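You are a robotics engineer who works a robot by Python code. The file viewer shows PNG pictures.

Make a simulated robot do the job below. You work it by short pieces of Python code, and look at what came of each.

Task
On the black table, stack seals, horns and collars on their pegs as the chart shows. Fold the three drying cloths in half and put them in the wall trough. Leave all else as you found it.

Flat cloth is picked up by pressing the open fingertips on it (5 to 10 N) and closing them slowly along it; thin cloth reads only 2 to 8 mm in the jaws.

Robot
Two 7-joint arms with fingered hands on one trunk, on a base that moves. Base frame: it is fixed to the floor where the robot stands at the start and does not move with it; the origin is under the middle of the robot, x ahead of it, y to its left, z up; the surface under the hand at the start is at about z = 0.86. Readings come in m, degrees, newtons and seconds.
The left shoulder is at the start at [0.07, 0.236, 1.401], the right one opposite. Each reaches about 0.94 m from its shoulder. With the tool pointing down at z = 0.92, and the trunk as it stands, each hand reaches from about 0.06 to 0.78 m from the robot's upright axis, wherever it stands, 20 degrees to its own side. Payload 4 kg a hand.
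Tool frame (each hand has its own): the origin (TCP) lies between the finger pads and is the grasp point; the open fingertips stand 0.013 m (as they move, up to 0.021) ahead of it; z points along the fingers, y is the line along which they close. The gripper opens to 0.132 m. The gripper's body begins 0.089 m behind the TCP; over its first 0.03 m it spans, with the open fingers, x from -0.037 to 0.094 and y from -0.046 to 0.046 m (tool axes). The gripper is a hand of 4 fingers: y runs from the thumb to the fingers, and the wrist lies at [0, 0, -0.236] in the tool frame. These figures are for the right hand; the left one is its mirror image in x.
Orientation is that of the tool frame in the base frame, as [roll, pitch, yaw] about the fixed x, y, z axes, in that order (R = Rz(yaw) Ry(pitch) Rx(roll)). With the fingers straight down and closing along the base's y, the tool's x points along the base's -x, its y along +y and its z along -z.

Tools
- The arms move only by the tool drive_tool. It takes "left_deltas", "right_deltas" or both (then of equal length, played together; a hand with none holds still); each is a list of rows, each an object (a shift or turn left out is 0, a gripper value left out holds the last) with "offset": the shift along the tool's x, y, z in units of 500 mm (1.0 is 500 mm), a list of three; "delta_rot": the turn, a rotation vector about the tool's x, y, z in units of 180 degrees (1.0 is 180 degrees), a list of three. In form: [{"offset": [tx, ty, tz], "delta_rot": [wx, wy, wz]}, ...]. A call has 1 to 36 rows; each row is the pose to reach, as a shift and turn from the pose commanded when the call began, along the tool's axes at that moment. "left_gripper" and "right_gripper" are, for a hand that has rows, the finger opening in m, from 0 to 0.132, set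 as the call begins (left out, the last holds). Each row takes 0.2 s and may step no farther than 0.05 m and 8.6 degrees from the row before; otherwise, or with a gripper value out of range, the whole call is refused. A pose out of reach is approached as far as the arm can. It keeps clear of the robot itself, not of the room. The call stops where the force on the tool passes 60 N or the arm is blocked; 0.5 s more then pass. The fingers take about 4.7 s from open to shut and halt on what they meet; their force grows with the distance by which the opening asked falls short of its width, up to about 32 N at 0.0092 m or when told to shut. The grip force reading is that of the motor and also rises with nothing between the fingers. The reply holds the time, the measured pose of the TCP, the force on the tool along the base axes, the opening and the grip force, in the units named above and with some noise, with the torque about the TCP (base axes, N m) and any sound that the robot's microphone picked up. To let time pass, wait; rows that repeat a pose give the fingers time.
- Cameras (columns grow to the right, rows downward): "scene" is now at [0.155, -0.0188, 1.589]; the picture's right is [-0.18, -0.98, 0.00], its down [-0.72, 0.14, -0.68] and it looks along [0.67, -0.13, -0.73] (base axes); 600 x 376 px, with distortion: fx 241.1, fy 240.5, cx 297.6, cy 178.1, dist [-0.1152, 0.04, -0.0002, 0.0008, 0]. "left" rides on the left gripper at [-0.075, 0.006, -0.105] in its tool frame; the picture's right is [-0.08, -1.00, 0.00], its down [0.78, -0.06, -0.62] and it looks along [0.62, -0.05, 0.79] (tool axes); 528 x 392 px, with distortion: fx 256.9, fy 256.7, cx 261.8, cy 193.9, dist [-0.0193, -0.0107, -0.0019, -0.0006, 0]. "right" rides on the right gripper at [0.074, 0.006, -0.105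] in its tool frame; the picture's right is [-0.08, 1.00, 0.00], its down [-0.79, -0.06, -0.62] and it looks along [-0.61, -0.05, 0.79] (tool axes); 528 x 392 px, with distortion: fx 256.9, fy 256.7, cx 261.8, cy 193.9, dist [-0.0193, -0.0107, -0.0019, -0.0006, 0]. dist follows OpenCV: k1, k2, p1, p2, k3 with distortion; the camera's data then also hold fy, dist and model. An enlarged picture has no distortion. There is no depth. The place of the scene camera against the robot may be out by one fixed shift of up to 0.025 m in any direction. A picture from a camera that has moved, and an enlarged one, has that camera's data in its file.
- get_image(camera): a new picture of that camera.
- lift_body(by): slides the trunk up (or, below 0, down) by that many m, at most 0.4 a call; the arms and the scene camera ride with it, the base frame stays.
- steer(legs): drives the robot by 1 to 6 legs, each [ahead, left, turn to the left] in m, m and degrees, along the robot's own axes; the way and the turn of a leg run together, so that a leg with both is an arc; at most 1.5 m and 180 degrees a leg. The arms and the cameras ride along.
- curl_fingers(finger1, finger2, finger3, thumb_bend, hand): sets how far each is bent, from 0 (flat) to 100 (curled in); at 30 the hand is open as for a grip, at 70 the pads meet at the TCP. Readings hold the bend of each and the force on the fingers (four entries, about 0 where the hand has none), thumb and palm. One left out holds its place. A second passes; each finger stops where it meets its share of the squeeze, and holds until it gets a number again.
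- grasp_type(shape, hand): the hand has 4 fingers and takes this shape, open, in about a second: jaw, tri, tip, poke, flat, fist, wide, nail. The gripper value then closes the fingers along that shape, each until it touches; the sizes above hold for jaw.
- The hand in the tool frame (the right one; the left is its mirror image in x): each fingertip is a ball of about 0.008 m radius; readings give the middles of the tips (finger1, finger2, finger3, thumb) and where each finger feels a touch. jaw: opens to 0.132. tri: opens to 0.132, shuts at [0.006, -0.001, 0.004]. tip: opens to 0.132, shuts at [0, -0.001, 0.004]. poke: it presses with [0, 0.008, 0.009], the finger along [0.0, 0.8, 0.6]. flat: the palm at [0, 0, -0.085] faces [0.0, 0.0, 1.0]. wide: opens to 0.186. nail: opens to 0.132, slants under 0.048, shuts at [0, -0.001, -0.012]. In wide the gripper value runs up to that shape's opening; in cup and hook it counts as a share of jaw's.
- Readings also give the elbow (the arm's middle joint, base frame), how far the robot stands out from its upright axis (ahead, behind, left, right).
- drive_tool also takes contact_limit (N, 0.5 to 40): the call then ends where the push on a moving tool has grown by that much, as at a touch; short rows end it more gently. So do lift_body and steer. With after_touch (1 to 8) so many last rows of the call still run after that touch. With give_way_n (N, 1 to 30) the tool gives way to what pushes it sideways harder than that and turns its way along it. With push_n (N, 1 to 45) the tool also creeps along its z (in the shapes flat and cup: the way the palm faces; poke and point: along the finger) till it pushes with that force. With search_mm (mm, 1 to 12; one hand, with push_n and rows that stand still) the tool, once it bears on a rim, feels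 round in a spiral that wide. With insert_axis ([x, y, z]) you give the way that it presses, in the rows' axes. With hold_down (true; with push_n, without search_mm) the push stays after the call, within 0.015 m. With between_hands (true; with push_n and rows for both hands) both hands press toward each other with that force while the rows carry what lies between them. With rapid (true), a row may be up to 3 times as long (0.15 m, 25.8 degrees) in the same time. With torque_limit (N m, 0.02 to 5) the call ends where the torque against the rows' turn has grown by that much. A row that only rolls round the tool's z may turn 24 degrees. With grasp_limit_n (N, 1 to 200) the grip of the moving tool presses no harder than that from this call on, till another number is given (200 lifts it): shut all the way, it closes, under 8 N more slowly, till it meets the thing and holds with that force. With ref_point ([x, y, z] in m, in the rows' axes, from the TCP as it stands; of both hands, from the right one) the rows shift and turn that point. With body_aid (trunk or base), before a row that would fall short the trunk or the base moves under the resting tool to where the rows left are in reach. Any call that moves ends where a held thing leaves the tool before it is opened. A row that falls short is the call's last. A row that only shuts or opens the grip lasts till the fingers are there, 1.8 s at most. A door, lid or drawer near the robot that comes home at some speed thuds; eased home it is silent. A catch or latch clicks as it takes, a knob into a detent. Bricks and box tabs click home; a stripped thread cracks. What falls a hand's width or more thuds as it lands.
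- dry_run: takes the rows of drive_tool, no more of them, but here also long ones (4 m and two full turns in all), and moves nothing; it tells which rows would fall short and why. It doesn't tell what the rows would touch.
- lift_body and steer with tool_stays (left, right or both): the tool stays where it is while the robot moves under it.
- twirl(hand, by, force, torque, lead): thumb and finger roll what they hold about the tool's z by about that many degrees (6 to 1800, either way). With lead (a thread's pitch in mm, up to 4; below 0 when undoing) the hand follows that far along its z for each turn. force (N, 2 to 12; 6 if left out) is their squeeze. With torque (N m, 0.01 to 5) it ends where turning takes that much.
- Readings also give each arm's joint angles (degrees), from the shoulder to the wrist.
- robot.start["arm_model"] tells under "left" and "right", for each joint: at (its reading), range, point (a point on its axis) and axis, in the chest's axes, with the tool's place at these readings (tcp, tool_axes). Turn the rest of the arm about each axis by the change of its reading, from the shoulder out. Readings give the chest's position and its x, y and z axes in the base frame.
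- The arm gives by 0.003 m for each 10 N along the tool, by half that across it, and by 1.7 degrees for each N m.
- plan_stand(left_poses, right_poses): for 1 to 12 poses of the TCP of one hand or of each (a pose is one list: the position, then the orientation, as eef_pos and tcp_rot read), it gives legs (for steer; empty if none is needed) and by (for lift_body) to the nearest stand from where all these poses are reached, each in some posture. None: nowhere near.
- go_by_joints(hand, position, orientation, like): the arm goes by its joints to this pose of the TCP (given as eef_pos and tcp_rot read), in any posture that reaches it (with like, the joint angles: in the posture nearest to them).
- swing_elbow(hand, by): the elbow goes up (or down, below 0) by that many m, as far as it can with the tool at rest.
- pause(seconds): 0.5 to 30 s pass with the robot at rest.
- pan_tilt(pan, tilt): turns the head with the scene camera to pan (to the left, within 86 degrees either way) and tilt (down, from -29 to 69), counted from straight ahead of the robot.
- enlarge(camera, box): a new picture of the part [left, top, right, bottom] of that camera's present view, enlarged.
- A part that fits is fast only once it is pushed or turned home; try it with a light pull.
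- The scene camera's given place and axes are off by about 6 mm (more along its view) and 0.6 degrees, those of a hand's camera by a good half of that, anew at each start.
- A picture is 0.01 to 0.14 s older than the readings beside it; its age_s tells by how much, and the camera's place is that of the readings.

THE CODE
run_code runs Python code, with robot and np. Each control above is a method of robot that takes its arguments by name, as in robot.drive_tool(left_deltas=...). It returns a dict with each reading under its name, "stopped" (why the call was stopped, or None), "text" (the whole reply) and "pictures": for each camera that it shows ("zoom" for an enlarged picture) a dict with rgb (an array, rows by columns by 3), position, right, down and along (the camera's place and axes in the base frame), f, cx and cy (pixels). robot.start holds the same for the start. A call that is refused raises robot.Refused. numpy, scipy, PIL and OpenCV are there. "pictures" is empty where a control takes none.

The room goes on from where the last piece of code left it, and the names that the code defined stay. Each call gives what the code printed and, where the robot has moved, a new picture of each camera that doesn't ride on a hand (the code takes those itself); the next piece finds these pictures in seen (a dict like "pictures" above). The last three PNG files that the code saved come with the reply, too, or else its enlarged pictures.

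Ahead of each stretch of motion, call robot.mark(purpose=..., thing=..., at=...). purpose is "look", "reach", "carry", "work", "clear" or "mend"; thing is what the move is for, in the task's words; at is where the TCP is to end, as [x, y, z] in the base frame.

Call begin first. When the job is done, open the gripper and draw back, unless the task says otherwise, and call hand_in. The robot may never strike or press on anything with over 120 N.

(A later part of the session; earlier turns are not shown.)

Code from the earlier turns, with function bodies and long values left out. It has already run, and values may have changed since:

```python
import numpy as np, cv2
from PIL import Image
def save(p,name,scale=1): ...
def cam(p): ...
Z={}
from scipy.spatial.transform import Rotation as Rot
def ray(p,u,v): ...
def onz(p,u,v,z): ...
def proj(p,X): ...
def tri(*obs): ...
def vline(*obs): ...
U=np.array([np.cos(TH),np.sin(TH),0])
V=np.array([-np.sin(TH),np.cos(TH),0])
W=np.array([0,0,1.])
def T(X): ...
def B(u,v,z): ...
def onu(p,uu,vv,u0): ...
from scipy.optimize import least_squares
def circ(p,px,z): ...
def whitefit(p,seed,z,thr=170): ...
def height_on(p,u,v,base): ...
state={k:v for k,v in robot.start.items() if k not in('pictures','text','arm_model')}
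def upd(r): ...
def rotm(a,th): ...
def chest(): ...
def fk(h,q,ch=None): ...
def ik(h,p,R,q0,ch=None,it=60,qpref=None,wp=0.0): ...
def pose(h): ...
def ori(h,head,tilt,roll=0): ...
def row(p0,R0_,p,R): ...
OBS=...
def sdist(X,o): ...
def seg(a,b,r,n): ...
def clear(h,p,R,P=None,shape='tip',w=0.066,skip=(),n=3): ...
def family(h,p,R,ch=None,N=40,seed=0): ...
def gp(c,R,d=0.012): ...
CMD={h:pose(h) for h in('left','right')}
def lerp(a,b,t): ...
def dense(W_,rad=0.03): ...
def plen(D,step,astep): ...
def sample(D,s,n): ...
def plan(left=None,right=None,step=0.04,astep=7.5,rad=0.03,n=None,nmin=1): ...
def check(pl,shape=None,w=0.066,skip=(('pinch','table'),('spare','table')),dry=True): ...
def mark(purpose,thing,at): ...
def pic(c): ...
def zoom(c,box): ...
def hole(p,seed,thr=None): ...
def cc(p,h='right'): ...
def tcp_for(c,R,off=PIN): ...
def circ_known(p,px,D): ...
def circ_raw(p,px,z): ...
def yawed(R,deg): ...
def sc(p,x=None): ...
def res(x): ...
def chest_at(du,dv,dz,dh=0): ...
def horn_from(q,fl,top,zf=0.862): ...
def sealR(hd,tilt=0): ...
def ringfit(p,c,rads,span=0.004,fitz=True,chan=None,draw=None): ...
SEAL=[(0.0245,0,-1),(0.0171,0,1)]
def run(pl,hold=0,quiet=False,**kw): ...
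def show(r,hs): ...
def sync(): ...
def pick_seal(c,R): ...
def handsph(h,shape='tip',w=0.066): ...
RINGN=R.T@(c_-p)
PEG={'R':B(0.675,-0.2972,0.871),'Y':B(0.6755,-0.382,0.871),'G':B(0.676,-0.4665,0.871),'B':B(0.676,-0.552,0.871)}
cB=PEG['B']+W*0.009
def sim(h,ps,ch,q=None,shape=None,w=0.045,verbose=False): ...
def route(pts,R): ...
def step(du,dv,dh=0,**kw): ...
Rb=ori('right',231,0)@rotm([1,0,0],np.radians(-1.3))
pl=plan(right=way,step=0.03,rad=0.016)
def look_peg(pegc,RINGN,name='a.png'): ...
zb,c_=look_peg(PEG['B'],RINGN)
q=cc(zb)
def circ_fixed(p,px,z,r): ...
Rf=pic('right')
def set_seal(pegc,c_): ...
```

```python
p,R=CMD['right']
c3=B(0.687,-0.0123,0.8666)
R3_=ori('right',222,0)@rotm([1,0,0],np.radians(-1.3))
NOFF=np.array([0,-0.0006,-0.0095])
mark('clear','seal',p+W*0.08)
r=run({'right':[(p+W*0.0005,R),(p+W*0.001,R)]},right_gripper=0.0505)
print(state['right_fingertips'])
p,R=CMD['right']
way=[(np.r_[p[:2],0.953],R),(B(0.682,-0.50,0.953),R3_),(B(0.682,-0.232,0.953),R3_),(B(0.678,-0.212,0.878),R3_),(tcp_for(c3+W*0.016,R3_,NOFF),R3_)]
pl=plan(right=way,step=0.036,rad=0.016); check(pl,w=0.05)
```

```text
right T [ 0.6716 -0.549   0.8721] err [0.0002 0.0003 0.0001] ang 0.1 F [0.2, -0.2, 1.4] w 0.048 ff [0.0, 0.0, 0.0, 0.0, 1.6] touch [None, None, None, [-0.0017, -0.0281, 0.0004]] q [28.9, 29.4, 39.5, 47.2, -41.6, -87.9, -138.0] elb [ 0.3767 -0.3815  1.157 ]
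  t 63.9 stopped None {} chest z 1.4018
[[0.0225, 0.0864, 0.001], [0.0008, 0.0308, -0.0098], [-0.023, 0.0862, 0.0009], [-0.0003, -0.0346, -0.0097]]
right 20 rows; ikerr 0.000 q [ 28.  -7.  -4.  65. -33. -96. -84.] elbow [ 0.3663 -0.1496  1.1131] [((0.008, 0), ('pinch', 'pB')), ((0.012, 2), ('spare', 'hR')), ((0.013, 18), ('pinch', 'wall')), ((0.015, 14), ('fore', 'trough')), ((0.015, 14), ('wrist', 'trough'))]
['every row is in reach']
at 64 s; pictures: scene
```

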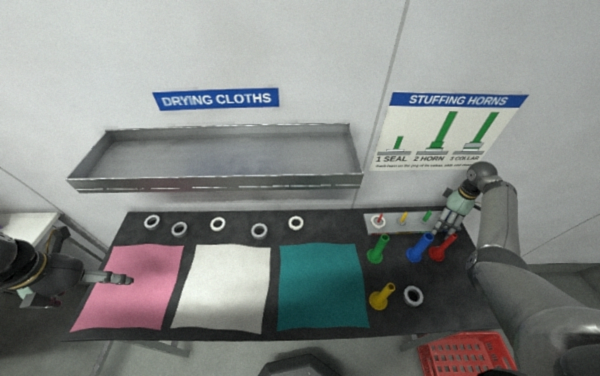

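```python
COL={'1':[0.6605,0.1144],'2':[0.660,0.405],'3':[0.695,0.506],'4':list(T(onz(sc(Z['k1']),491/2,603/2,0.874))[:2])}
for k,v in COL.items(): OBS['c'+k]=('cyl',*v,0.858,0.875,0.028)
print(COL)
R3_=ori('right',226,0)@rotm([1,0,0],np.radians(-1.3))
way=[(np.r_[p[:2],0.953],R),(B(0.682,-0.50,0.953),R3_),(B(0.682,-0.232,0.953),R3_),(B(0.678,-0.212,0.879),R3_),(tcp_for(c3+W*0.018,R3_,NOFF),R3_)]
pl=plan(right=way,step=0.036,rad=0.016); check(pl,w=0.05,dry=False)
pl['right']=[(p+W*0.004,R)]+pl['right']
mark('reach','seal',tcp_for(c3,R3_,NOFF))
r=run(pl,right_gripper=0.051)
print(state['right_fingertips'])
za=zoom('right',[170,100,350,235])
c3,n=ringfit(cc(za),c3,SEAL,draw='a.png'); print(T(c3),n, pose('right')[1].T@(c3-pose('right')[0]))
zs=zoom('scene',[400,195,470,240]); save(zs,'b.png',1.5)
```

```text
{'1': [0.6605, 0.1144], '2': [0.66, 0.405], '3': [0.695, 0.506], '4': [np.float64(0.4260198685316546), np.float64(-0.34448347940358337)]}
right 20 rows; ikerr 0.000 q [ 28.  -7.  -3.  66. -33. -96. -88.] elbow [ 0.3664 -0.1489  1.1133] [((0.008, 0), ('pinch', 'pB')), ((0.009, 19), ('pinch', 'wall')), ((0.012, 2), ('spare', 'hR')), ((0.013, 8), ('spare', 'hG')), ((0.013, 14), ('fore', 'trough'))]
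right T [ 0.6857 -0.012   0.8773] err [-0.0007 -0.0003  0.0022] ang 0.1 F [0.1, -0.5, 0.2] w 0.0506 ff [0.0, 0.1, 0.1, 0.1, 0.0] touch None q [26.8, -7.2, -2.8, 68.4, -31.4, -97.3, -89.9] elb [ 0.3609 -0.148   1.108 ]
  t 69.2 stopped None {'the right wrist leant on something, up to 29 N': ''} chest z 1.4014
[[0.0232, 0.1025, -0.0115], [-0.0001, 0.0342, -0.0089], [-0.0228, 0.1019, -0.012], [-0.0003, -0.0354, -0.0112]]
[ 0.6916 -0.0122  0.8669] 140 [-0.004  -0.0046  0.0103]
at 69 s; pictures: scene, a.png, b.png
```

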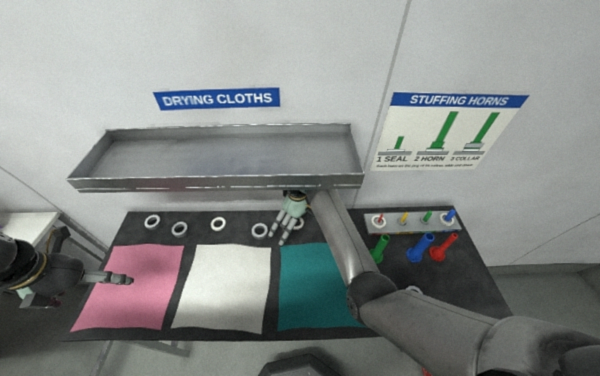

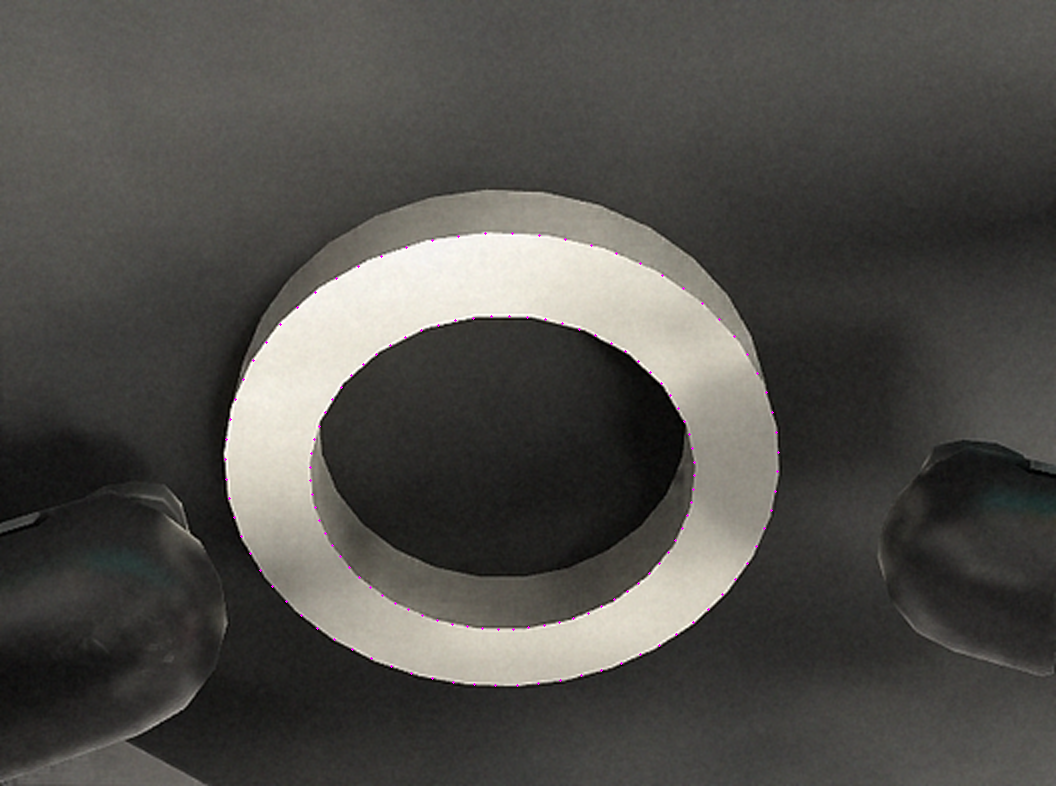

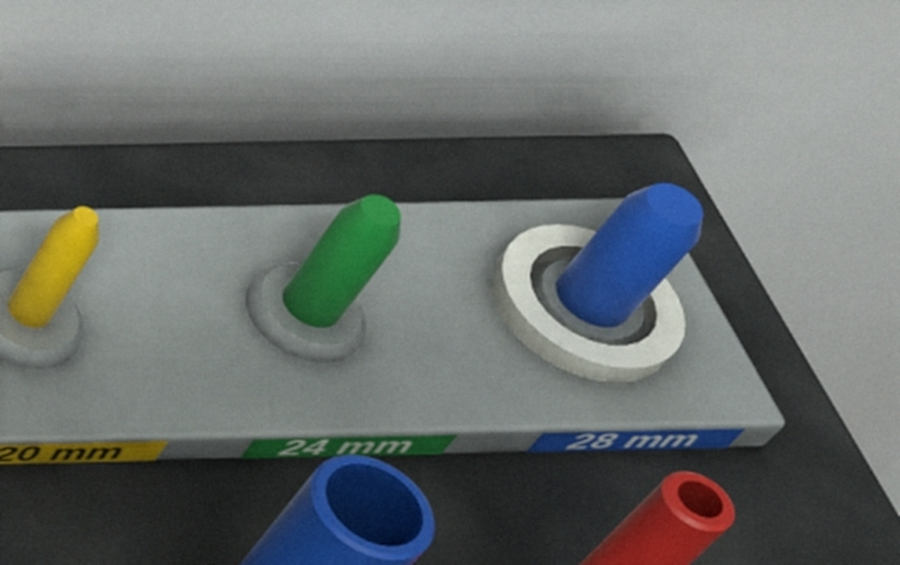

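```python
print(r['text'])
qq=np.array([28.9,29.4,39.5,47.2,-41.6,-87.9,-138.0])
for p_,R_ in pl['right']:
    qq,e,a,P=ik('right',p_,R_,qq)
    print(T(p_),np.round(qq),'J5',T(P[4]),'elb',T(P[3]),[c for c in clear('right',p_,R_,P,w=0.05,n=60) if c[1] in('fore','wrist')][:1])
zs=zoom('scene',[270,160,390,260]); save(zs,'b.png',2)
Rf=pic('right'); save(Rf,'a.png',2)
```

```text
clock: 69.2
left_eef_pos: [0.4869, 0.3881, 1.0503]
left_tcp_rot: [-180.0, 7.8, -179.9]
left_force: [-0.4, 0.0, 0.1]
left_moment: [-0.01, -0.05, -0.02]
left_gripper_width: 0.1318
left_finger_force: 0.0
left_shape: jaw
left_bend: [30.0, 30.0, 30.0, 30.0]
left_finger forces: [0.0, 0.1, 0.0, 0.0, 0.0, 0.0]
left_fingertips: [[-0.023, 0.074, 0.0051], [0.0003, 0.0741, 0.0055], [0.0233, 0.0741, 0.0046], [0.0, -0.0752, 0.0039]]
left_joint angles: [117.0, 80.7, -127.6, 125.8, -72.9, -8.5, -137.2]
left_elbow: [0.229, 0.562, 1.4211]
right_eef_pos: [0.6753, -0.1198, 0.8773]
right_tcp_rot: [178.6, 0.0, -143.0]
right_force: [0.1, -0.5, 0.2]
right_moment: [0.07, 0.01, 0.0]
right_gripper_width: 0.0506
right_finger_force: 0.0
right_shape: nail
right_bend: [1.0, 57.0, 1.0, 42.0]
right_finger forces: [0.0, 0.1, 0.1, 0.1, 0.0, 0.0]
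right_fingertips: [[0.0232, 0.1025, -0.0115], [-0.0001, 0.0342, -0.0089], [-0.0228, 0.1019, -0.012], [-0.0003, -0.0354, -0.0112]]
right_joint angles: [26.8, -7.2, -2.8, 68.4, -31.4, -97.3, -89.9]
right_elbow: [0.3331, -0.203, 1.108]
right joints allow a turn about the tool's z of: [250.0, -130.0]
the right wrist leant on something, up to 29 N
trunk travel left (down, up): [-0.881, 0.059]
robot x, y, heading: [0.0792, -0.0126, 0.1]
stands out: [0.66, 0.29, 0.65, 0.3]
chest position: [0.0831, -0.0102, 1.4014]
chest axes: [[1.0, 0.0016, -0.003], [-0.0016, 1.0, -0.0016], [0.003, 0.0016, 1.0]]
head pan, tilt: [-10.6, 47.1]
[ 0.6716 -0.549   0.8761] [  30.   30.   39.   46.  -41.  -88. -138.] J5 [ 0.5966 -0.5549  1.1169] elb [ 0.379  -0.3813  1.162 ] [(0.04, 'fore', 'wall')]
[ 0.6716 -0.549   0.8915] [  30.   29.   41.   49.  -43.  -91. -138.] J5 [ 0.5966 -0.5558  1.1278] elb [ 0.3805 -0.3778  1.1608] [(0.04, 'fore', 'wall')]
[ 0.6716 -0.549   0.9268] [  32.   27.   45.   54.  -46.  -98. -137.] J5 [ 0.5974 -0.5568  1.1529] elb [ 0.3876 -0.3685  1.1608] [(0.04, 'fore', 'wall')]
[ 0.6747 -0.5342  0.953 ] [  34.   24.   48.   60.  -48. -105. -135.] J5 [ 0.6023 -0.5425  1.1704] elb [ 0.3965 -0.3502  1.1578] [(0.037, 'fore', 'wall')]
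[ 0.6812 -0.4996  0.953 ] [  33.   20.   47.   64.  -46. -107. -131.] J5 [ 0.6099 -0.5098  1.1674] elb [ 0.3977 -0.3252  1.147 ] [(0.03, 'fore', 'wall')]
[ 0.682  -0.4643  0.953 ] [  32.   15.   47.   70.  -47. -110. -129.] J5 [ 0.612  -0.4769  1.1642] elb [ 0.3956 -0.2984  1.1357] [(0.029, 'fore', 'wall')]
[ 0.682 -0.429  0.953] [  32.   11.   46.   74.  -47. -111. -127.] J5 [ 0.6132 -0.444   1.1616] elb [ 0.3918 -0.2729  1.1266] [(0.029, 'fore', 'wall')]
[ 0.682  -0.3937  0.953 ] [  31.    7.   44.   78.  -46. -113. -125.] J5 [ 0.6144 -0.4113  1.1597] elb [ 0.387  -0.2496  1.1195] [(0.029, 'fore', 'wall')]
[ 0.682  -0.3585  0.953 ] [  30.    3.   42.   81.  -46. -114. -122.] J5 [ 0.6157 -0.3789  1.1583] elb [ 0.3814 -0.2285  1.1141] [(0.029, 'fore', 'wall')]
[ 0.682  -0.3232  0.953 ] [  29.    0.   39.   83.  -46. -115. -119.] J5 [ 0.617  -0.3469  1.1574] elb [ 0.3753 -0.2096  1.11  ] [(0.029, 'fore', 'wall')]
[ 0.682  -0.2879  0.953 ] [  28.   -2.   36.   85.  -45. -115. -117.] J5 [ 0.6182 -0.3148  1.1569] elb [ 0.3687 -0.1934  1.1068] [(0.029, 'fore', 'wall')]
[ 0.682  -0.2526  0.953 ] [  27.   -4.   32.   86.  -42. -115. -114.] J5 [ 0.6192 -0.2822  1.1569] elb [ 0.3616 -0.1806  1.1039] [(0.029, 'fore', 'wall')]
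[ 0.681  -0.2271  0.9347] [  25.   -5.   28.   85.  -42. -112. -111.] J5 [ 0.6187 -0.2616  1.1422] elb [ 0.3528 -0.1783  1.0991] [(0.03, 'fore', 'wall')]
[ 0.6792 -0.2179  0.9007] [  23.   -3.   25.   81.  -43. -106. -107.] J5 [ 0.6165 -0.2574  1.1155] elb [ 0.3437 -0.1901  1.0929] [(0.032, 'fore', 'trough')]
[ 0.6787 -0.195   0.8787] [  22.   -2.   20.   78.  -42. -102. -104.] J5 [ 0.6174 -0.2395  1.0988] elb [ 0.3393 -0.1942  1.0903] [(0.028, 'fore', 'trough')]
[ 0.6802 -0.1598  0.878 ] [  22.   -3.   16.   77.  -40. -102. -100.] J5 [ 0.6212 -0.208   1.0989] elb [ 0.3403 -0.1855  1.0917] [(0.013, 'fore', 'trough')]
[ 0.6817 -0.1245  0.8773] [  23.   -4.   11.   76.  -39. -101.  -97.] J5 [ 0.6252 -0.1764  1.0993] elb [ 0.3432 -0.1771  1.0942] [(0.013, 'fore', 'trough')]
[ 0.6832 -0.0893  0.8766] [  24.   -5.    7.   73.  -37. -100.  -94.] J5 [ 0.6291 -0.1445  1.1001] elb [ 0.3482 -0.1687  1.0981] [(0.014, 'fore', 'trough')]
[ 0.6846 -0.054   0.8759] [ 26.  -5.   2.  70. -35. -98. -91.] J5 [ 0.6331 -0.1123  1.1012] elb [ 0.3552 -0.1597  1.1036] [(0.015, 'fore', 'trough')]
[ 0.6858 -0.0258  0.8754] [ 27.  -6.  -1.  68. -34. -97. -89.] J5 [ 0.6362 -0.0863  1.1024] elb [ 0.362  -0.1516  1.1093] [(0.015, 'fore', 'trough')]
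[ 0.6864 -0.0117  0.8751] [ 28.  -7.  -3.  66. -33. -96. -88.] J5 [ 0.6377 -0.0732  1.1031] elb [ 0.3658 -0.1472  1.1127] [(0.016, 'fore', 'trough')]
at 69 s; pictures: b.png, a.png
```

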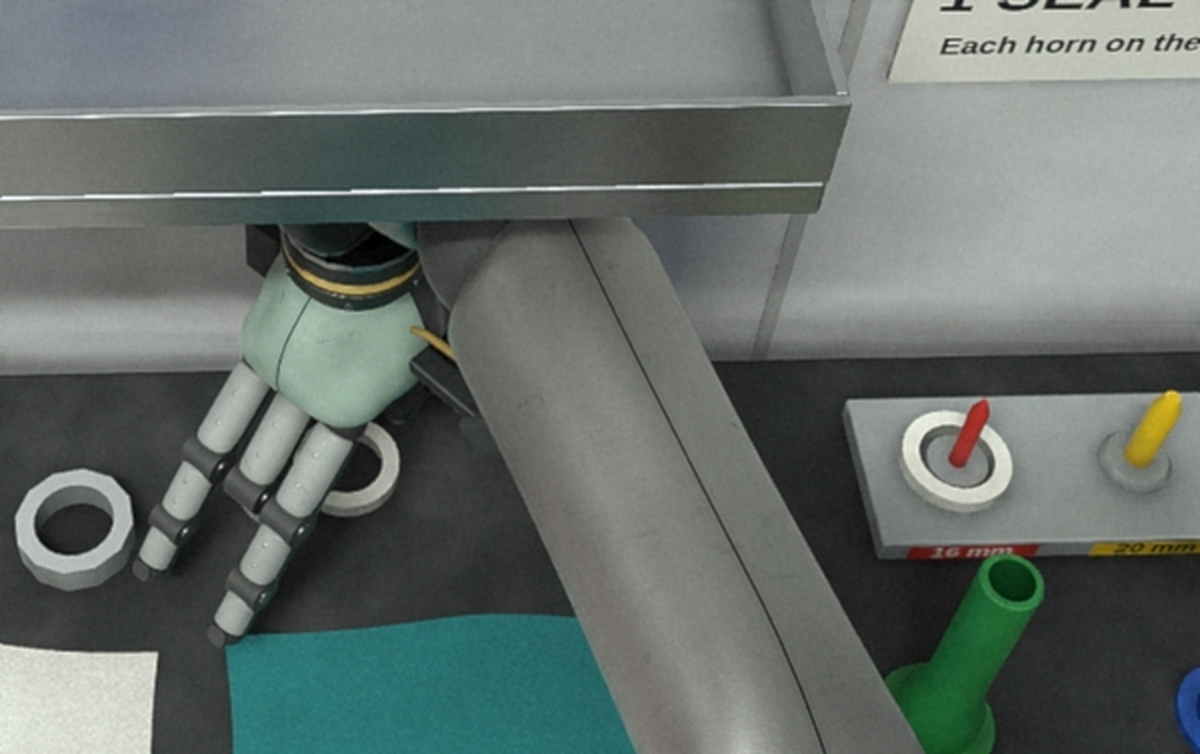

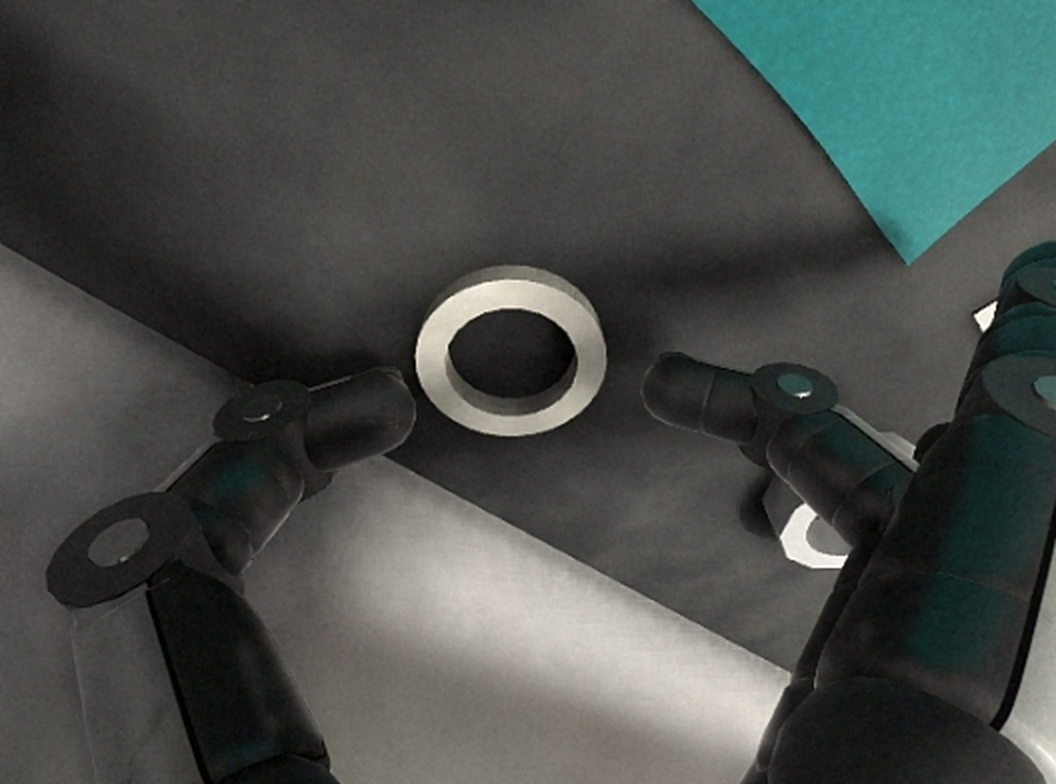

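```python
def onplane(p,u,v,X0,n):
    o,d=ray(p,u,v); return o+d*((X0-o)@n)/(d@n)
pl0=np.array(robot.start['left_eef_pos']); Rl0=Rot.from_euler('xyz',robot.start['left_tcp_rot'],degrees=True).as_matrix()
q=sc(Z['r1'])
for yy in (0.012,0,-0.012):
    print(yy,[np.round(Rl0.T@(onplane(q,u,v,pl0+Rl0[:,1]*yy,Rl0[:,1])-pl0),3)[[0,2]].tolist() for u,v in [(344,262),(385,258),(408,290),(408,350),(368,355),(342,310)]])
zl=zoom('scene',[0,235,110,320]); save(zl,'a.png',2)
zw=zoom('scene',[272,175,332,225]); save(zw,'b.png',2)
```

```text
0.012 [[0.022, -0.105], [-0.006, -0.061], [-0.011, -0.028], [0.014, -0.021], [0.041, -0.069], [0.04, -0.102]]
0 [[0.045, -0.138], [0.018, -0.097], [0.014, -0.067], [0.037, -0.061], [0.062, -0.105], [0.061, -0.135]]
-0.012 [[0.067, -0.172], [0.042, -0.134], [0.039, -0.106], [0.06, -0.101], [0.083, -0.141], [0.082, -0.169]]
at 69 s; pictures: a.png, b.png
```

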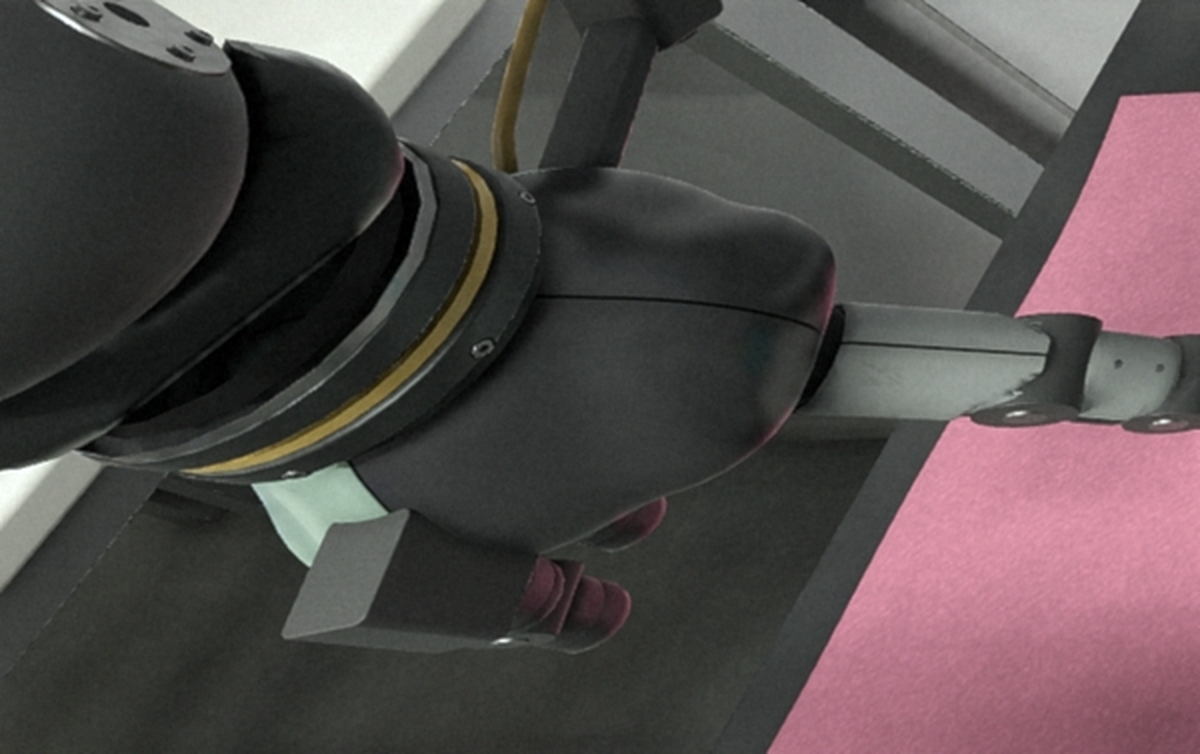

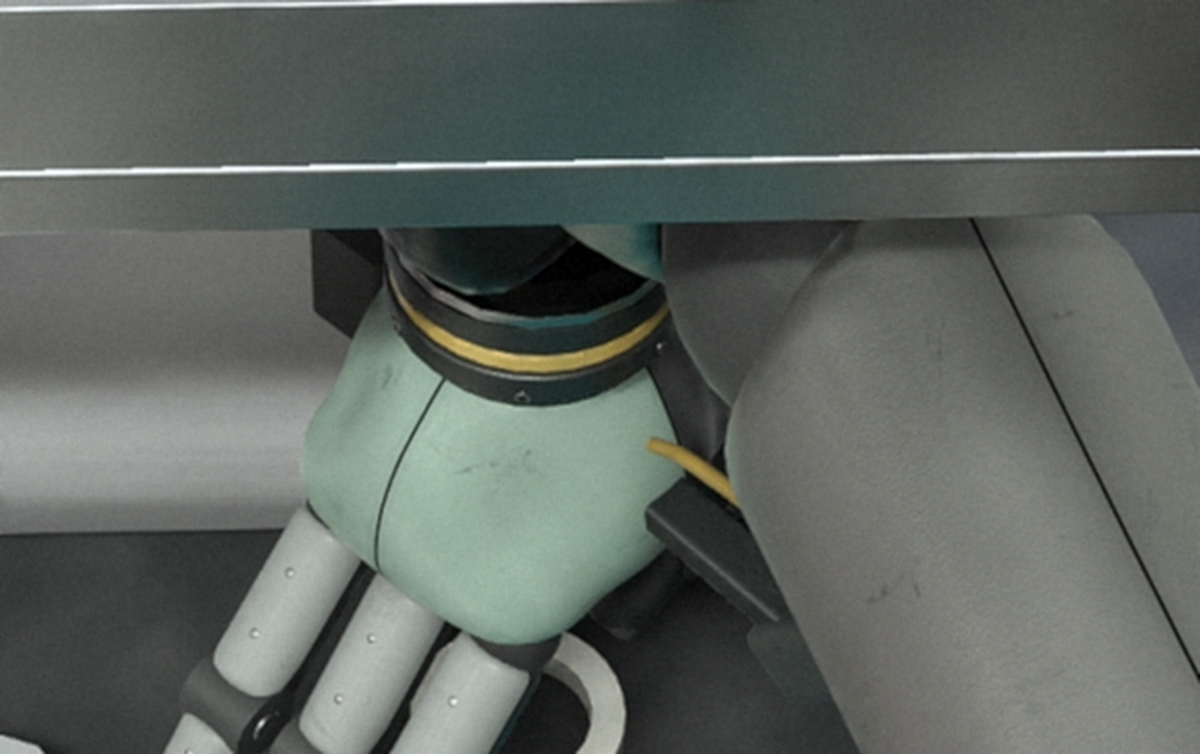

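```python
def intool(p,pp,R):
    q=dict(p); q['position']=R.T@(np.array(p['position'])-pp)
    for k in('right','down','along'): q[k]=R.T@np.array(p[k])
    return q
qa=intool(sc(Z['r1']),pl0,Rl0); qb=intool(sc(zl),*pose('left'))
for a,b in [((344,262),(330,524)),((385,258),(410,510)),((381,311),(360,622)),((342,310),(283,637)),((408,350),(505,637))]:
    X,e=tri((qa,*a),(qb,b[0]/2,b[1]/2)); print(X,np.round(e,4))
p,R=pose('right')
for u,v in [(119,540),(260,410),(795,386)]:
    print(R.T@(onplane(cc(Rf),u/2,v/2,p+R[:,0]*0.011,R[:,0])-p))
```

```text
[ 0.0448 -0.0002 -0.1367] [0.0012 0.0012]
[ 0.0447 -0.0132 -0.1358] [0.001 0.001]
[ 0.0642 -0.013  -0.1353] [0.0004 0.0004]
[ 0.0642 -0.0018 -0.1378] [0.0014 0.0014]
[ 0.0644 -0.0144 -0.107 ] [0.0008 0.0008]
[ 0.011  -0.0636 -0.0504]
[ 0.011 -0.053 -0.02 ]
[ 0.011   0.0505 -0.0225]
at 69 s; pictures: none, as the robot has not moved
```

```python
_hs2=handsph
def handsph(h,shape='tip',w=0.066):
    S=_hs2(h,shape,w); s=1 if h=='right' else -1
    S['box']=np.array([[-0.057*s,-0.007,z_,0.009] for z_ in(-0.112,-0.13)])
    return S
def pick_seal(c,R):
    p=tcp_for(c,R,NOFF); mark('reach','seal',p)
    z0=CMD['right'][0][2]-p[2]
    r=run({'right':[(p+W*d,R) for d in (z0-0.004,0.011,0.007,0.003,0,-0.003,-0.006,-0.009)]},contact_limit=6)
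    r=run({'right':[CMD['right']]*4},push_n=11)
    r=run({'right':[CMD['right']]*3},push_n=11,right_gripper=0.0,grasp_limit_n=5)
    print(state['right_fingertips'])
    p,R=CMD['right']; mark('carry','seal',p+W*0.02)
    r=run({'right':[(p+W*d,R) for d in (0.001,0.003,0.005,0.008,0.013,0.020,0.026)]},grasp_limit_n=4)
    zb=zoom('right',[170,120,350,255]); save(zb,'a.png',1.5)
    p,R=pose('right'); c_,n=ringfit(cc(zb),p+R@np.array([0,-0.001,-0.011]),SEAL); print(T(c_),n,R.T@(c_-p))
    return R.T@(c_-p)
R3_=ori('right',224,0)@rotm([1,0,0],np.radians(-1.3))
RINGN=pick_seal(c3,R3_)
```

```text
right T [ 0.6922 -0.0119  0.857 ] err [ 0.0011 -0.0003  0.0086] ang 0.2 F [-0.1, -0.2, 2.3] w 0.0504 ff [0.1, 0.1, 0.0, 0.0, 2.5] touch [None, None, None, [0.0007, -0.0285, -0.0016]] q [28.2, -5.7, -5.0, 63.5, -29.7, -93.0, -88.1] elb [ 0.3685 -0.1538  1.1118]
  t 71.4 stopped stopped in row 8 (right hand): the force on the tool changed by as much as was asked; the commanded pose now lies on the row's line, as far along as the tool got {} chest z 1.4014
right T [ 0.6919 -0.0116  0.8567] err [-0.0003  0.0002 -0.0003] ang 0.4 F [-0.8, -1.8, 12.9] w 0.0502 ff [0.1, 3.3, 0.1, 0.1, 9.7] touch [None, [0.0015, 0.0304, -0.0015], None, [0.0015, -0.0289, -0.0022]] q [28.3, -5.6, -5.5, 63.2, -29.6, -92.5, -87.9] elb [ 0.3688 -0.155   1.1121]
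  t 72.4 stopped None {} chest z 1.4015
right T [ 0.6925 -0.0119  0.8544] err [ 0.0007 -0.0003 -0.0023] ang 0.7 F [-1.0, -1.5, 11.0] w 0.0432 ff [0.0, 4.0, 2.8, 0.1, 10.0] touch [None, [0.0016, 0.0225, -0.0113], [-0.0234, 0.0958, -0.0008], [-0.0006, -0.0304, -0.0072]] q [28.6, -5.7, -4.8, 62.4, -29.8, -92.2, -88.4] elb [ 0.3708 -0.1546  1.113 ]
  t 73.8 stopped None {} chest z 1.4014
[[0.0232, 0.0993, -0.009], [-0.0002, 0.0294, -0.0115], [-0.023, 0.0967, -0.0069], [0.0003, -0.0346, -0.0128]]
right T [ 0.6912 -0.0116  0.8749] err [-0.0013  0.0003 -0.0055] ang 0.4 F [0.0, -0.3, -0.1] w 0.042 ff [0.1, 5.0, 0.2, 0.0, 4.9] touch [None, [0.0016, 0.0235, -0.0095], None, [-0.0015, -0.0255, -0.0104]] q [27.9, -6.9, -3.2, 66.5, -30.8, -96.3, -88.3] elb [ 0.3657 -0.1481  1.112 ]
  t 75.7 stopped None {} chest z 1.4013
[ 0.692  -0.0127  0.8857] 136 [ 0.0002 -0.001  -0.0109]
at 76 s; pictures: scene, a.png
```

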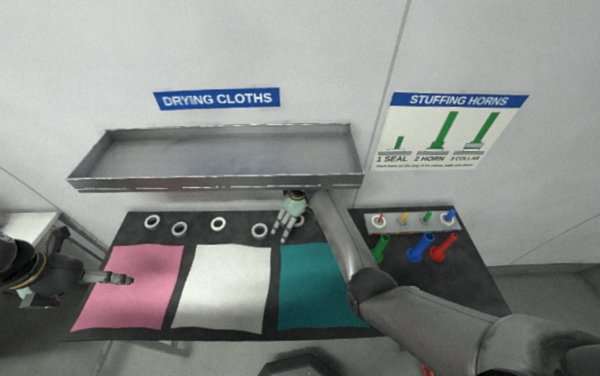

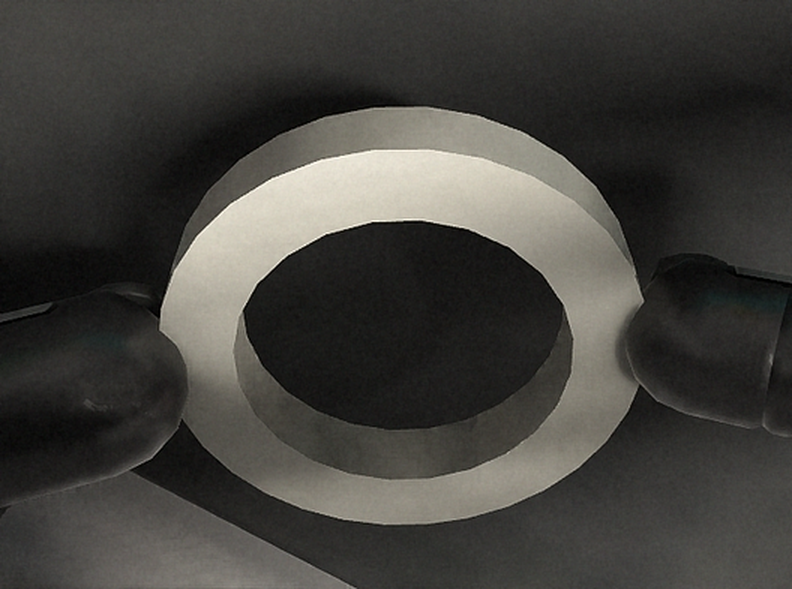

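```python
def tilted(R,deg,head=0):
    a=np.radians(head); f=U*np.cos(a)+V*np.sin(a); return rotm(np.cross(f,W)/1.0,np.radians(deg))@R
p,R=CMD['right']; print(T(tilted(R,20)[:,2]))
OBS['brk1']=('box',np.array([0.60,-0.11,1.10]),np.array([0.76,-0.06,1.17]))
OBS['brk2']=('box',np.array([0.60,0.41,1.10]),np.array([0.76,0.46,1.17]))
PEG['G']=B(0.674,-0.465,0.871); cG=PEG['G']+W*0.009
Rb=ori('right',231,0)@rotm([1,0,0],np.radians(-1.3))
way=[(B(0.62,-0.008,0.877),R),(B(0.555,-0.015,0.90),tilted(R,13)),(B(0.53,-0.11,1.01),tilted(R,32)),(B(0.56,-0.28,1.045),tilted(Rb,32,-10)),(B(0.668,-0.44,1.01),tilted(Rb,12,-20)),(tcp_for(cG+W*0.078,Rb,RINGN),Rb),(tcp_for(cG+W*0.020,Rb,RINGN),Rb)]
pl=plan(right=way,step=0.032,astep=6,rad=0.02); check(pl,w=0.045,skip=(('pinch','table'),('spare','table'),'brk1'))
qq=np.array(state['right_joint angles'])
for p_,R_ in pl['right']:
    qq,e,a,P=ik('right',p_,R_,qq)
    print(T(p_),np.round(qq),'elb',T(P[3]),clear('right',p_,R_,P,'nail',w=0.045,n=2,skip=('brk1',)))
```

```text
[ 0.3247  0.0163 -0.9457]
right 26 rows; ikerr 0.000 q [  24.   16.   37.   69.  -15.  -99. -156.] elbow [ 0.3585 -0.3054  1.112 ] [((-0.001, 21), ('spare', 'hB')), ((0.007, 3), ('fore', 'trough')), ((0.008, 3), ('wrist', 'trough')), ((0.009, 24), ('pinch', 'pG')), ((0.017, 17), ('spare', 'hG'))]
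['every row is in reach']
[ 0.674  -0.0108  0.8754] [ 26.  -7.  -3.  70. -31. -97. -88.] elb [ 0.3527 -0.1458  1.1051] [(0.013, 'spare', 'table'), (0.015, 'fore', 'trough')]
[ 0.6428 -0.0092  0.8763] [  20.   -9.   -3.   77.  -32. -100.  -87.] elb [ 0.3225 -0.1433  1.0906] [(0.013, 'spare', 'table'), (0.014, 'fore', 'trough')]
[ 0.6118 -0.0091  0.8804] [  14.   -9.   -5.   86.  -34. -102.  -85.] elb [ 0.2874 -0.1468  1.0765] [(0.01, 'fore', 'trough'), (0.011, 'wrist', 'trough')]
[ 0.5823 -0.0121  0.8904] [   6.   -6.  -10.   98.  -35. -100.  -81.] elb [ 0.2475 -0.1677  1.0627] [(0.007, 'fore', 'trough'), (0.008, 'wrist', 'trough')]
[ 0.5566 -0.0195  0.9046] [  1.  -1. -15. 108. -36. -98. -76.] elb [ 0.2165 -0.2     1.0552] [(0.023, 'spare', 'table'), (0.037, 'fore', 'trough')]
[ 0.5487 -0.0388  0.9276] [ -3.   2. -15. 115. -36. -98. -75.] elb [ 0.1985 -0.2198  1.0535] [(0.041, 'spare', 'table'), (0.056, 'fore', 'trough')]
[ 0.5434 -0.059   0.951 ] [ -6.   4. -13. 122. -37. -98. -75.] elb [ 0.1829 -0.2365  1.0537] [(0.059, 'spare', 'table'), (0.072, 'body', 'trough')]
[ 0.5381 -0.0792  0.9743] [ -9.   6. -12. 129. -38. -97. -75.] elb [ 0.1677 -0.2534  1.0553] [(0.069, 'box', 'trough'), (0.072, 'body', 'trough')]
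[ 0.5329 -0.0995  0.9976] [-12.   8. -10. 135. -38. -95. -76.] elb [ 0.1523 -0.27    1.0585] [(0.067, 'box', 'trough'), (0.068, 'body', 'trough')]
[ 0.5329 -0.126   1.0132] [-15.   7.  -4. 138. -37. -94. -82.] elb [ 0.1337 -0.2665  1.0603] [(0.064, 'box', 'trough'), (0.065, 'body', 'trough')]
[ 0.5382 -0.1563  1.0195] [-16.   1.   3. 140. -34. -94. -95.] elb [ 0.1203 -0.2396  1.0599] [(0.057, 'body', 'trough'), (0.057, 'box', 'trough')]
[ 0.5435 -0.1865  1.0257] [ -16.   -4.   10.  140.  -31.  -94. -109.] elb [ 0.1163 -0.2091  1.0602] [(0.051, 'box', 'trough'), (0.056, 'body', 'trough')]
[ 0.5488 -0.2167  1.032 ] [ -14.  -10.   16.  141.  -28.  -94. -122.] elb [ 0.1226 -0.1799  1.0611] [(0.047, 'box', 'trough'), (0.065, 'body', 'trough')]
[ 0.5542 -0.247   1.0382] [ -11.  -14.   23.  141.  -24.  -95. -134.] elb [ 0.1378 -0.1565  1.0621] [(0.046, 'spare', 'hY'), (0.054, 'pinch', 'hG')]
[ 0.561  -0.277   1.0431] [  -7.  -16.   29.  139.  -21.  -97. -145.] elb [ 0.1614 -0.1423  1.0626] [(0.04, 'spare', 'hY'), (0.05, 'pinch', 'hG')]
[ 0.5762 -0.304   1.0397] [  -0.  -14.   33.  135.  -19. -100. -151.] elb [ 0.1977 -0.1468  1.061 ] [(0.034, 'spare', 'hG'), (0.044, 'pinch', 'hG')]
[ 0.5935 -0.3296  1.0342] [   5.  -11.   36.  129.  -17. -104. -154.] elb [ 0.2322 -0.1624  1.0611] [(0.018, 'spare', 'hG'), (0.044, 'pinch', 'hG')]
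[ 0.6107 -0.3551  1.0286] [  10.   -7.   38.  123.  -17. -106. -156.] elb [ 0.2627 -0.1827  1.064 ] [(0.017, 'spare', 'hG'), (0.056, 'pinch', 'hG')]
[ 0.628  -0.3807  1.023 ] [  14.   -3.   39.  116.  -16. -108. -157.] elb [ 0.2899 -0.2055  1.0697] [(0.028, 'spare', 'hG'), (0.029, 'spare', 'hB')]
[ 0.6452 -0.4062  1.0174] [  17.    2.   40.  108.  -16. -109. -157.] elb [ 0.3144 -0.2298  1.0783] [(0.009, 'spare', 'hB'), (0.042, 'pinch', 'hB')]
[ 0.6621 -0.4316  1.0106] [  21.    6.   40.  100.  -16. -109. -157.] elb [ 0.3368 -0.2551  1.0901] [(0.006, 'spare', 'hB'), (0.042, 'pinch', 'wall')]
[ 0.6699 -0.4488  0.9869] [  23.   10.   39.   90.  -16. -109. -157.] elb [ 0.3516 -0.2759  1.1009] [(-0.001, 'spare', 'hB'), (0.03, 'pinch', 'wall')]
[ 0.6722 -0.4597  0.9576] [  25.   14.   38.   80.  -16. -108. -157.] elb [ 0.3626 -0.293   1.1111] [(0.006, 'spare', 'hB'), (0.023, 'pinch', 'wall')]
[ 0.6731 -0.4641  0.9267] [  25.   15.   38.   74.  -16. -104. -156.] elb [ 0.364  -0.3017  1.1143] [(0.011, 'pinch', 'pG'), (0.011, 'spare', 'hB')]
[ 0.6731 -0.4641  0.9017] [  24.   16.   37.   70.  -16. -101. -156.] elb [ 0.36   -0.304   1.1125] [(0.009, 'pinch', 'pG'), (0.011, 'spare', 'hB')]
[ 0.6731 -0.4641  0.8892] [  24.   16.   37.   69.  -15.  -99. -156.] elb [ 0.3585 -0.3054  1.112 ] [(0.009, 'pinch', 'pG'), (0.011, 'spare', 'hB')]
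at 76 s; pictures: scene
```

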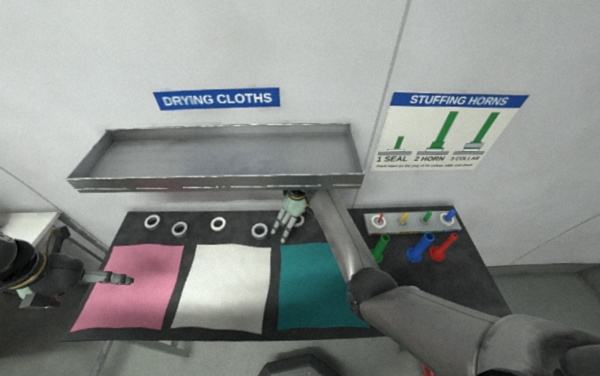

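```python
print(state['right_fingertips'])
Rb=ori('right',230,0)@rotm([1,0,0],np.radians(-1.3))
way=[(B(0.60,-0.008,0.876),tilted(R,2)),(B(0.56,-0.018,0.893),tilted(R,11)),(B(0.555,-0.12,0.99),tilted(R,22)),(B(0.585,-0.29,1.04),tilted(R,25,-10)),(B(0.678,-0.455,1.015),tilted(Rb,8,-20)),(tcp_for(cG+W*0.078,Rb,RINGN),Rb),(tcp_for(cG+W*0.020,Rb,RINGN),Rb)]
pl=plan(right=way,step=0.032,astep=6,rad=0.02); check(pl,w=0.045,skip=(('pinch','table'),('spare','table'),'brk1'))
qq=np.array(state['right_joint angles']); Q=[]
for p_,R_ in pl['right']:
    qq,e,a,P=ik('right',p_,R_,qq); Q.append(qq)
print(np.round(np.min(Q,0)),np.round(np.max(Q,0)))
```

```text
[[0.0232, 0.0894, -0.0013], [-0.0007, 0.0294, -0.0109], [-0.0229, 0.0901, -0.0017], [-0.0003, -0.0331, -0.012]]
right 26 rows; ikerr 0.000 q [  25.   16.   39.   68.  -24.  -99. -148.] elbow [ 0.3612 -0.3071  1.1142] [((0.009, 22), ('spare', 'hB')), ((0.009, 24), ('pinch', 'pG')), ((0.01, 3), ('fore', 'trough')), ((0.011, 3), ('wrist', 'trough')), ((0.016, 11), ('box', 'trough'))]
['every row is in reach']
[  -7.  -16.  -12.   68.  -38. -113. -150.] [ 27.  16.  44. 133. -24. -97. -79.]
at 76 s; pictures: scene
```

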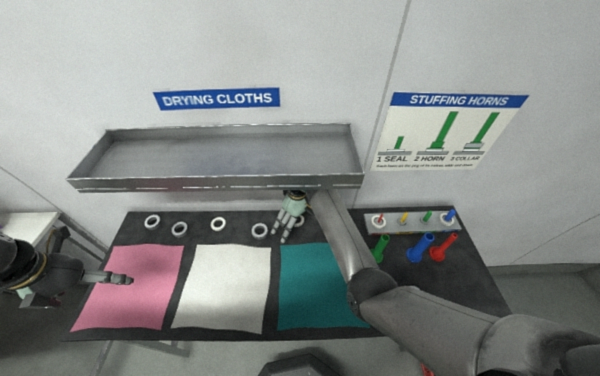

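```python
mark('carry','seal',tcp_for(cG,Rb,RINGN))
r=run(pl)
zb,c_=look_peg(PEG['G'],RINGN)
Rf=pic('right'); save(Rf,'b.png',2)
```

```text
right T [ 0.6709 -0.4635  0.8876] err [-0.0022  0.0006 -0.0016] ang 0.3 F [0.2, -0.3, -0.6] w 0.042 ff [0.1, 5.0, 0.0, 0.0, 5.0] touch [None, [0.0011, 0.0234, -0.0098], None, [-0.0006, -0.0253, -0.0116]] q [23.4, 14.9, 38.1, 70.4, -17.5, -99.4, -153.6] elb [ 0.3554 -0.3039  1.1081]
  t 82.0 stopped None {} chest z 1.4011
ring [ 0.6718 -0.4644  0.8986] 93 [ 0.0001 -0.001  -0.011 ]
at 82 s; pictures: scene, a.png, b.png
```

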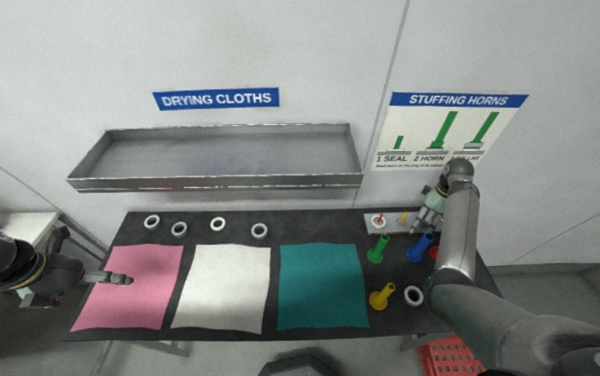

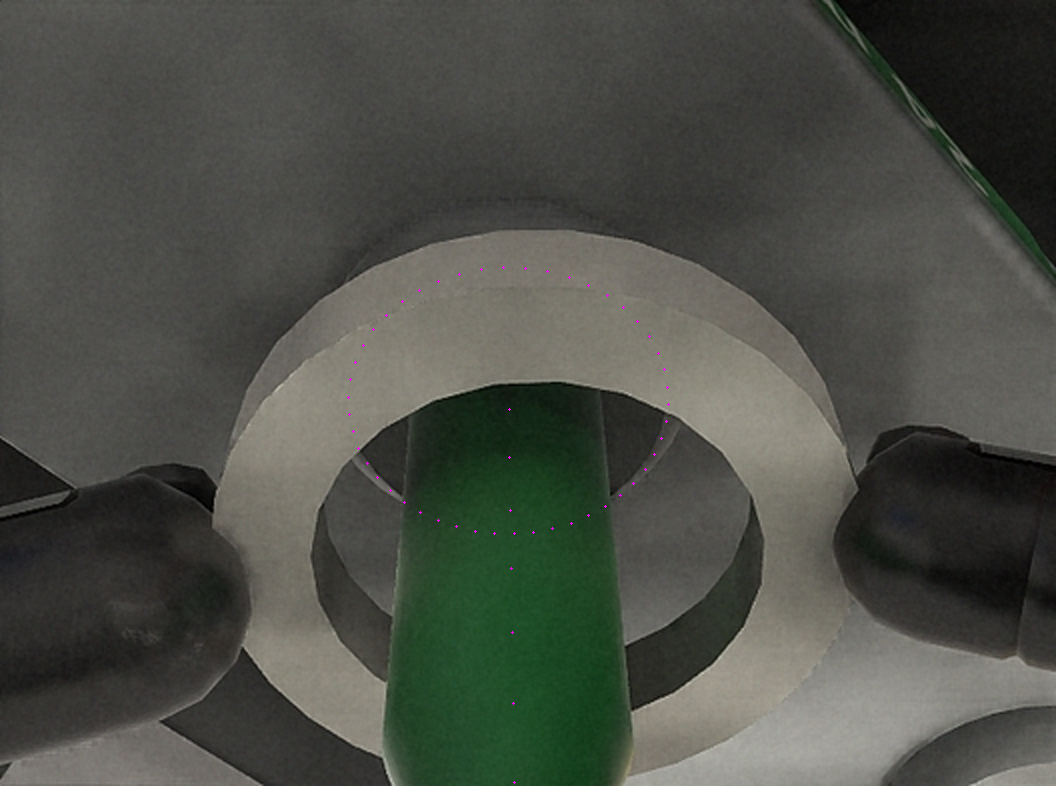

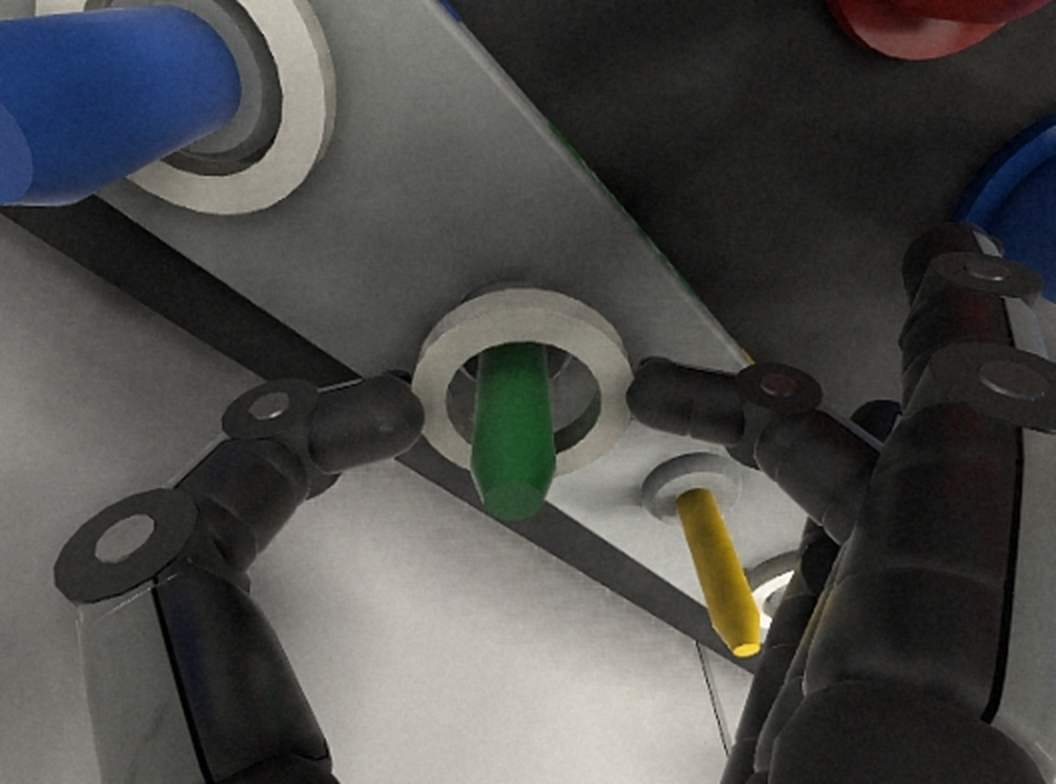

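```python
print(circ(cc(zb),np.array([(515,201),(350,277),(430,218),(620,228),(682,420),(615,500),(352,455)])/2,0.871))
print('green tip',T(onz(cc(Rf),515/2,500/2,0.926)),'yellow',T(onz(cc(Rf),745/2,650/2,0.926)),T(onz(cc(Rf),694/2,497/2,0.875)))
PEG['G']=B(0.6738,-0.4655,0.871)
set_seal(PEG['G'],c_)
```

```text
(array([ 0.6732, -0.4655,  0.871 ]), np.float64(0.0345), 0.0005)
green tip [ 0.6722 -0.467   0.926 ] yellow [ 0.674  -0.3821  0.926 ] [ 0.6737 -0.3806  0.875 ]
right T [ 0.6726 -0.4656  0.8691] err [-0.0004 -0.001   0.0071] ang 0.0 F [-0.9, -1.1, 0.4] w 0.0425 ff [0.0, 4.8, 0.1, 0.1, 5.2] touch [None, [0.0008, 0.0238, -0.0099], None, [-0.0013, -0.0249, -0.0108]] q [23.3, 15.7, 37.4, 66.8, -17.7, -96.1, -153.0] elb [ 0.356  -0.3078  1.1091]
  t 83.8 stopped stopped in row 6 (right hand): the force on the tool changed by as much as was asked; the commanded pose now lies on the row's line, as far along as the tool got {} chest z 1.4011
ring [ 0.673  -0.4662  0.8802] 109 [ 0.0001 -0.0004 -0.0111]
at 84 s; pictures: scene, a.png
```

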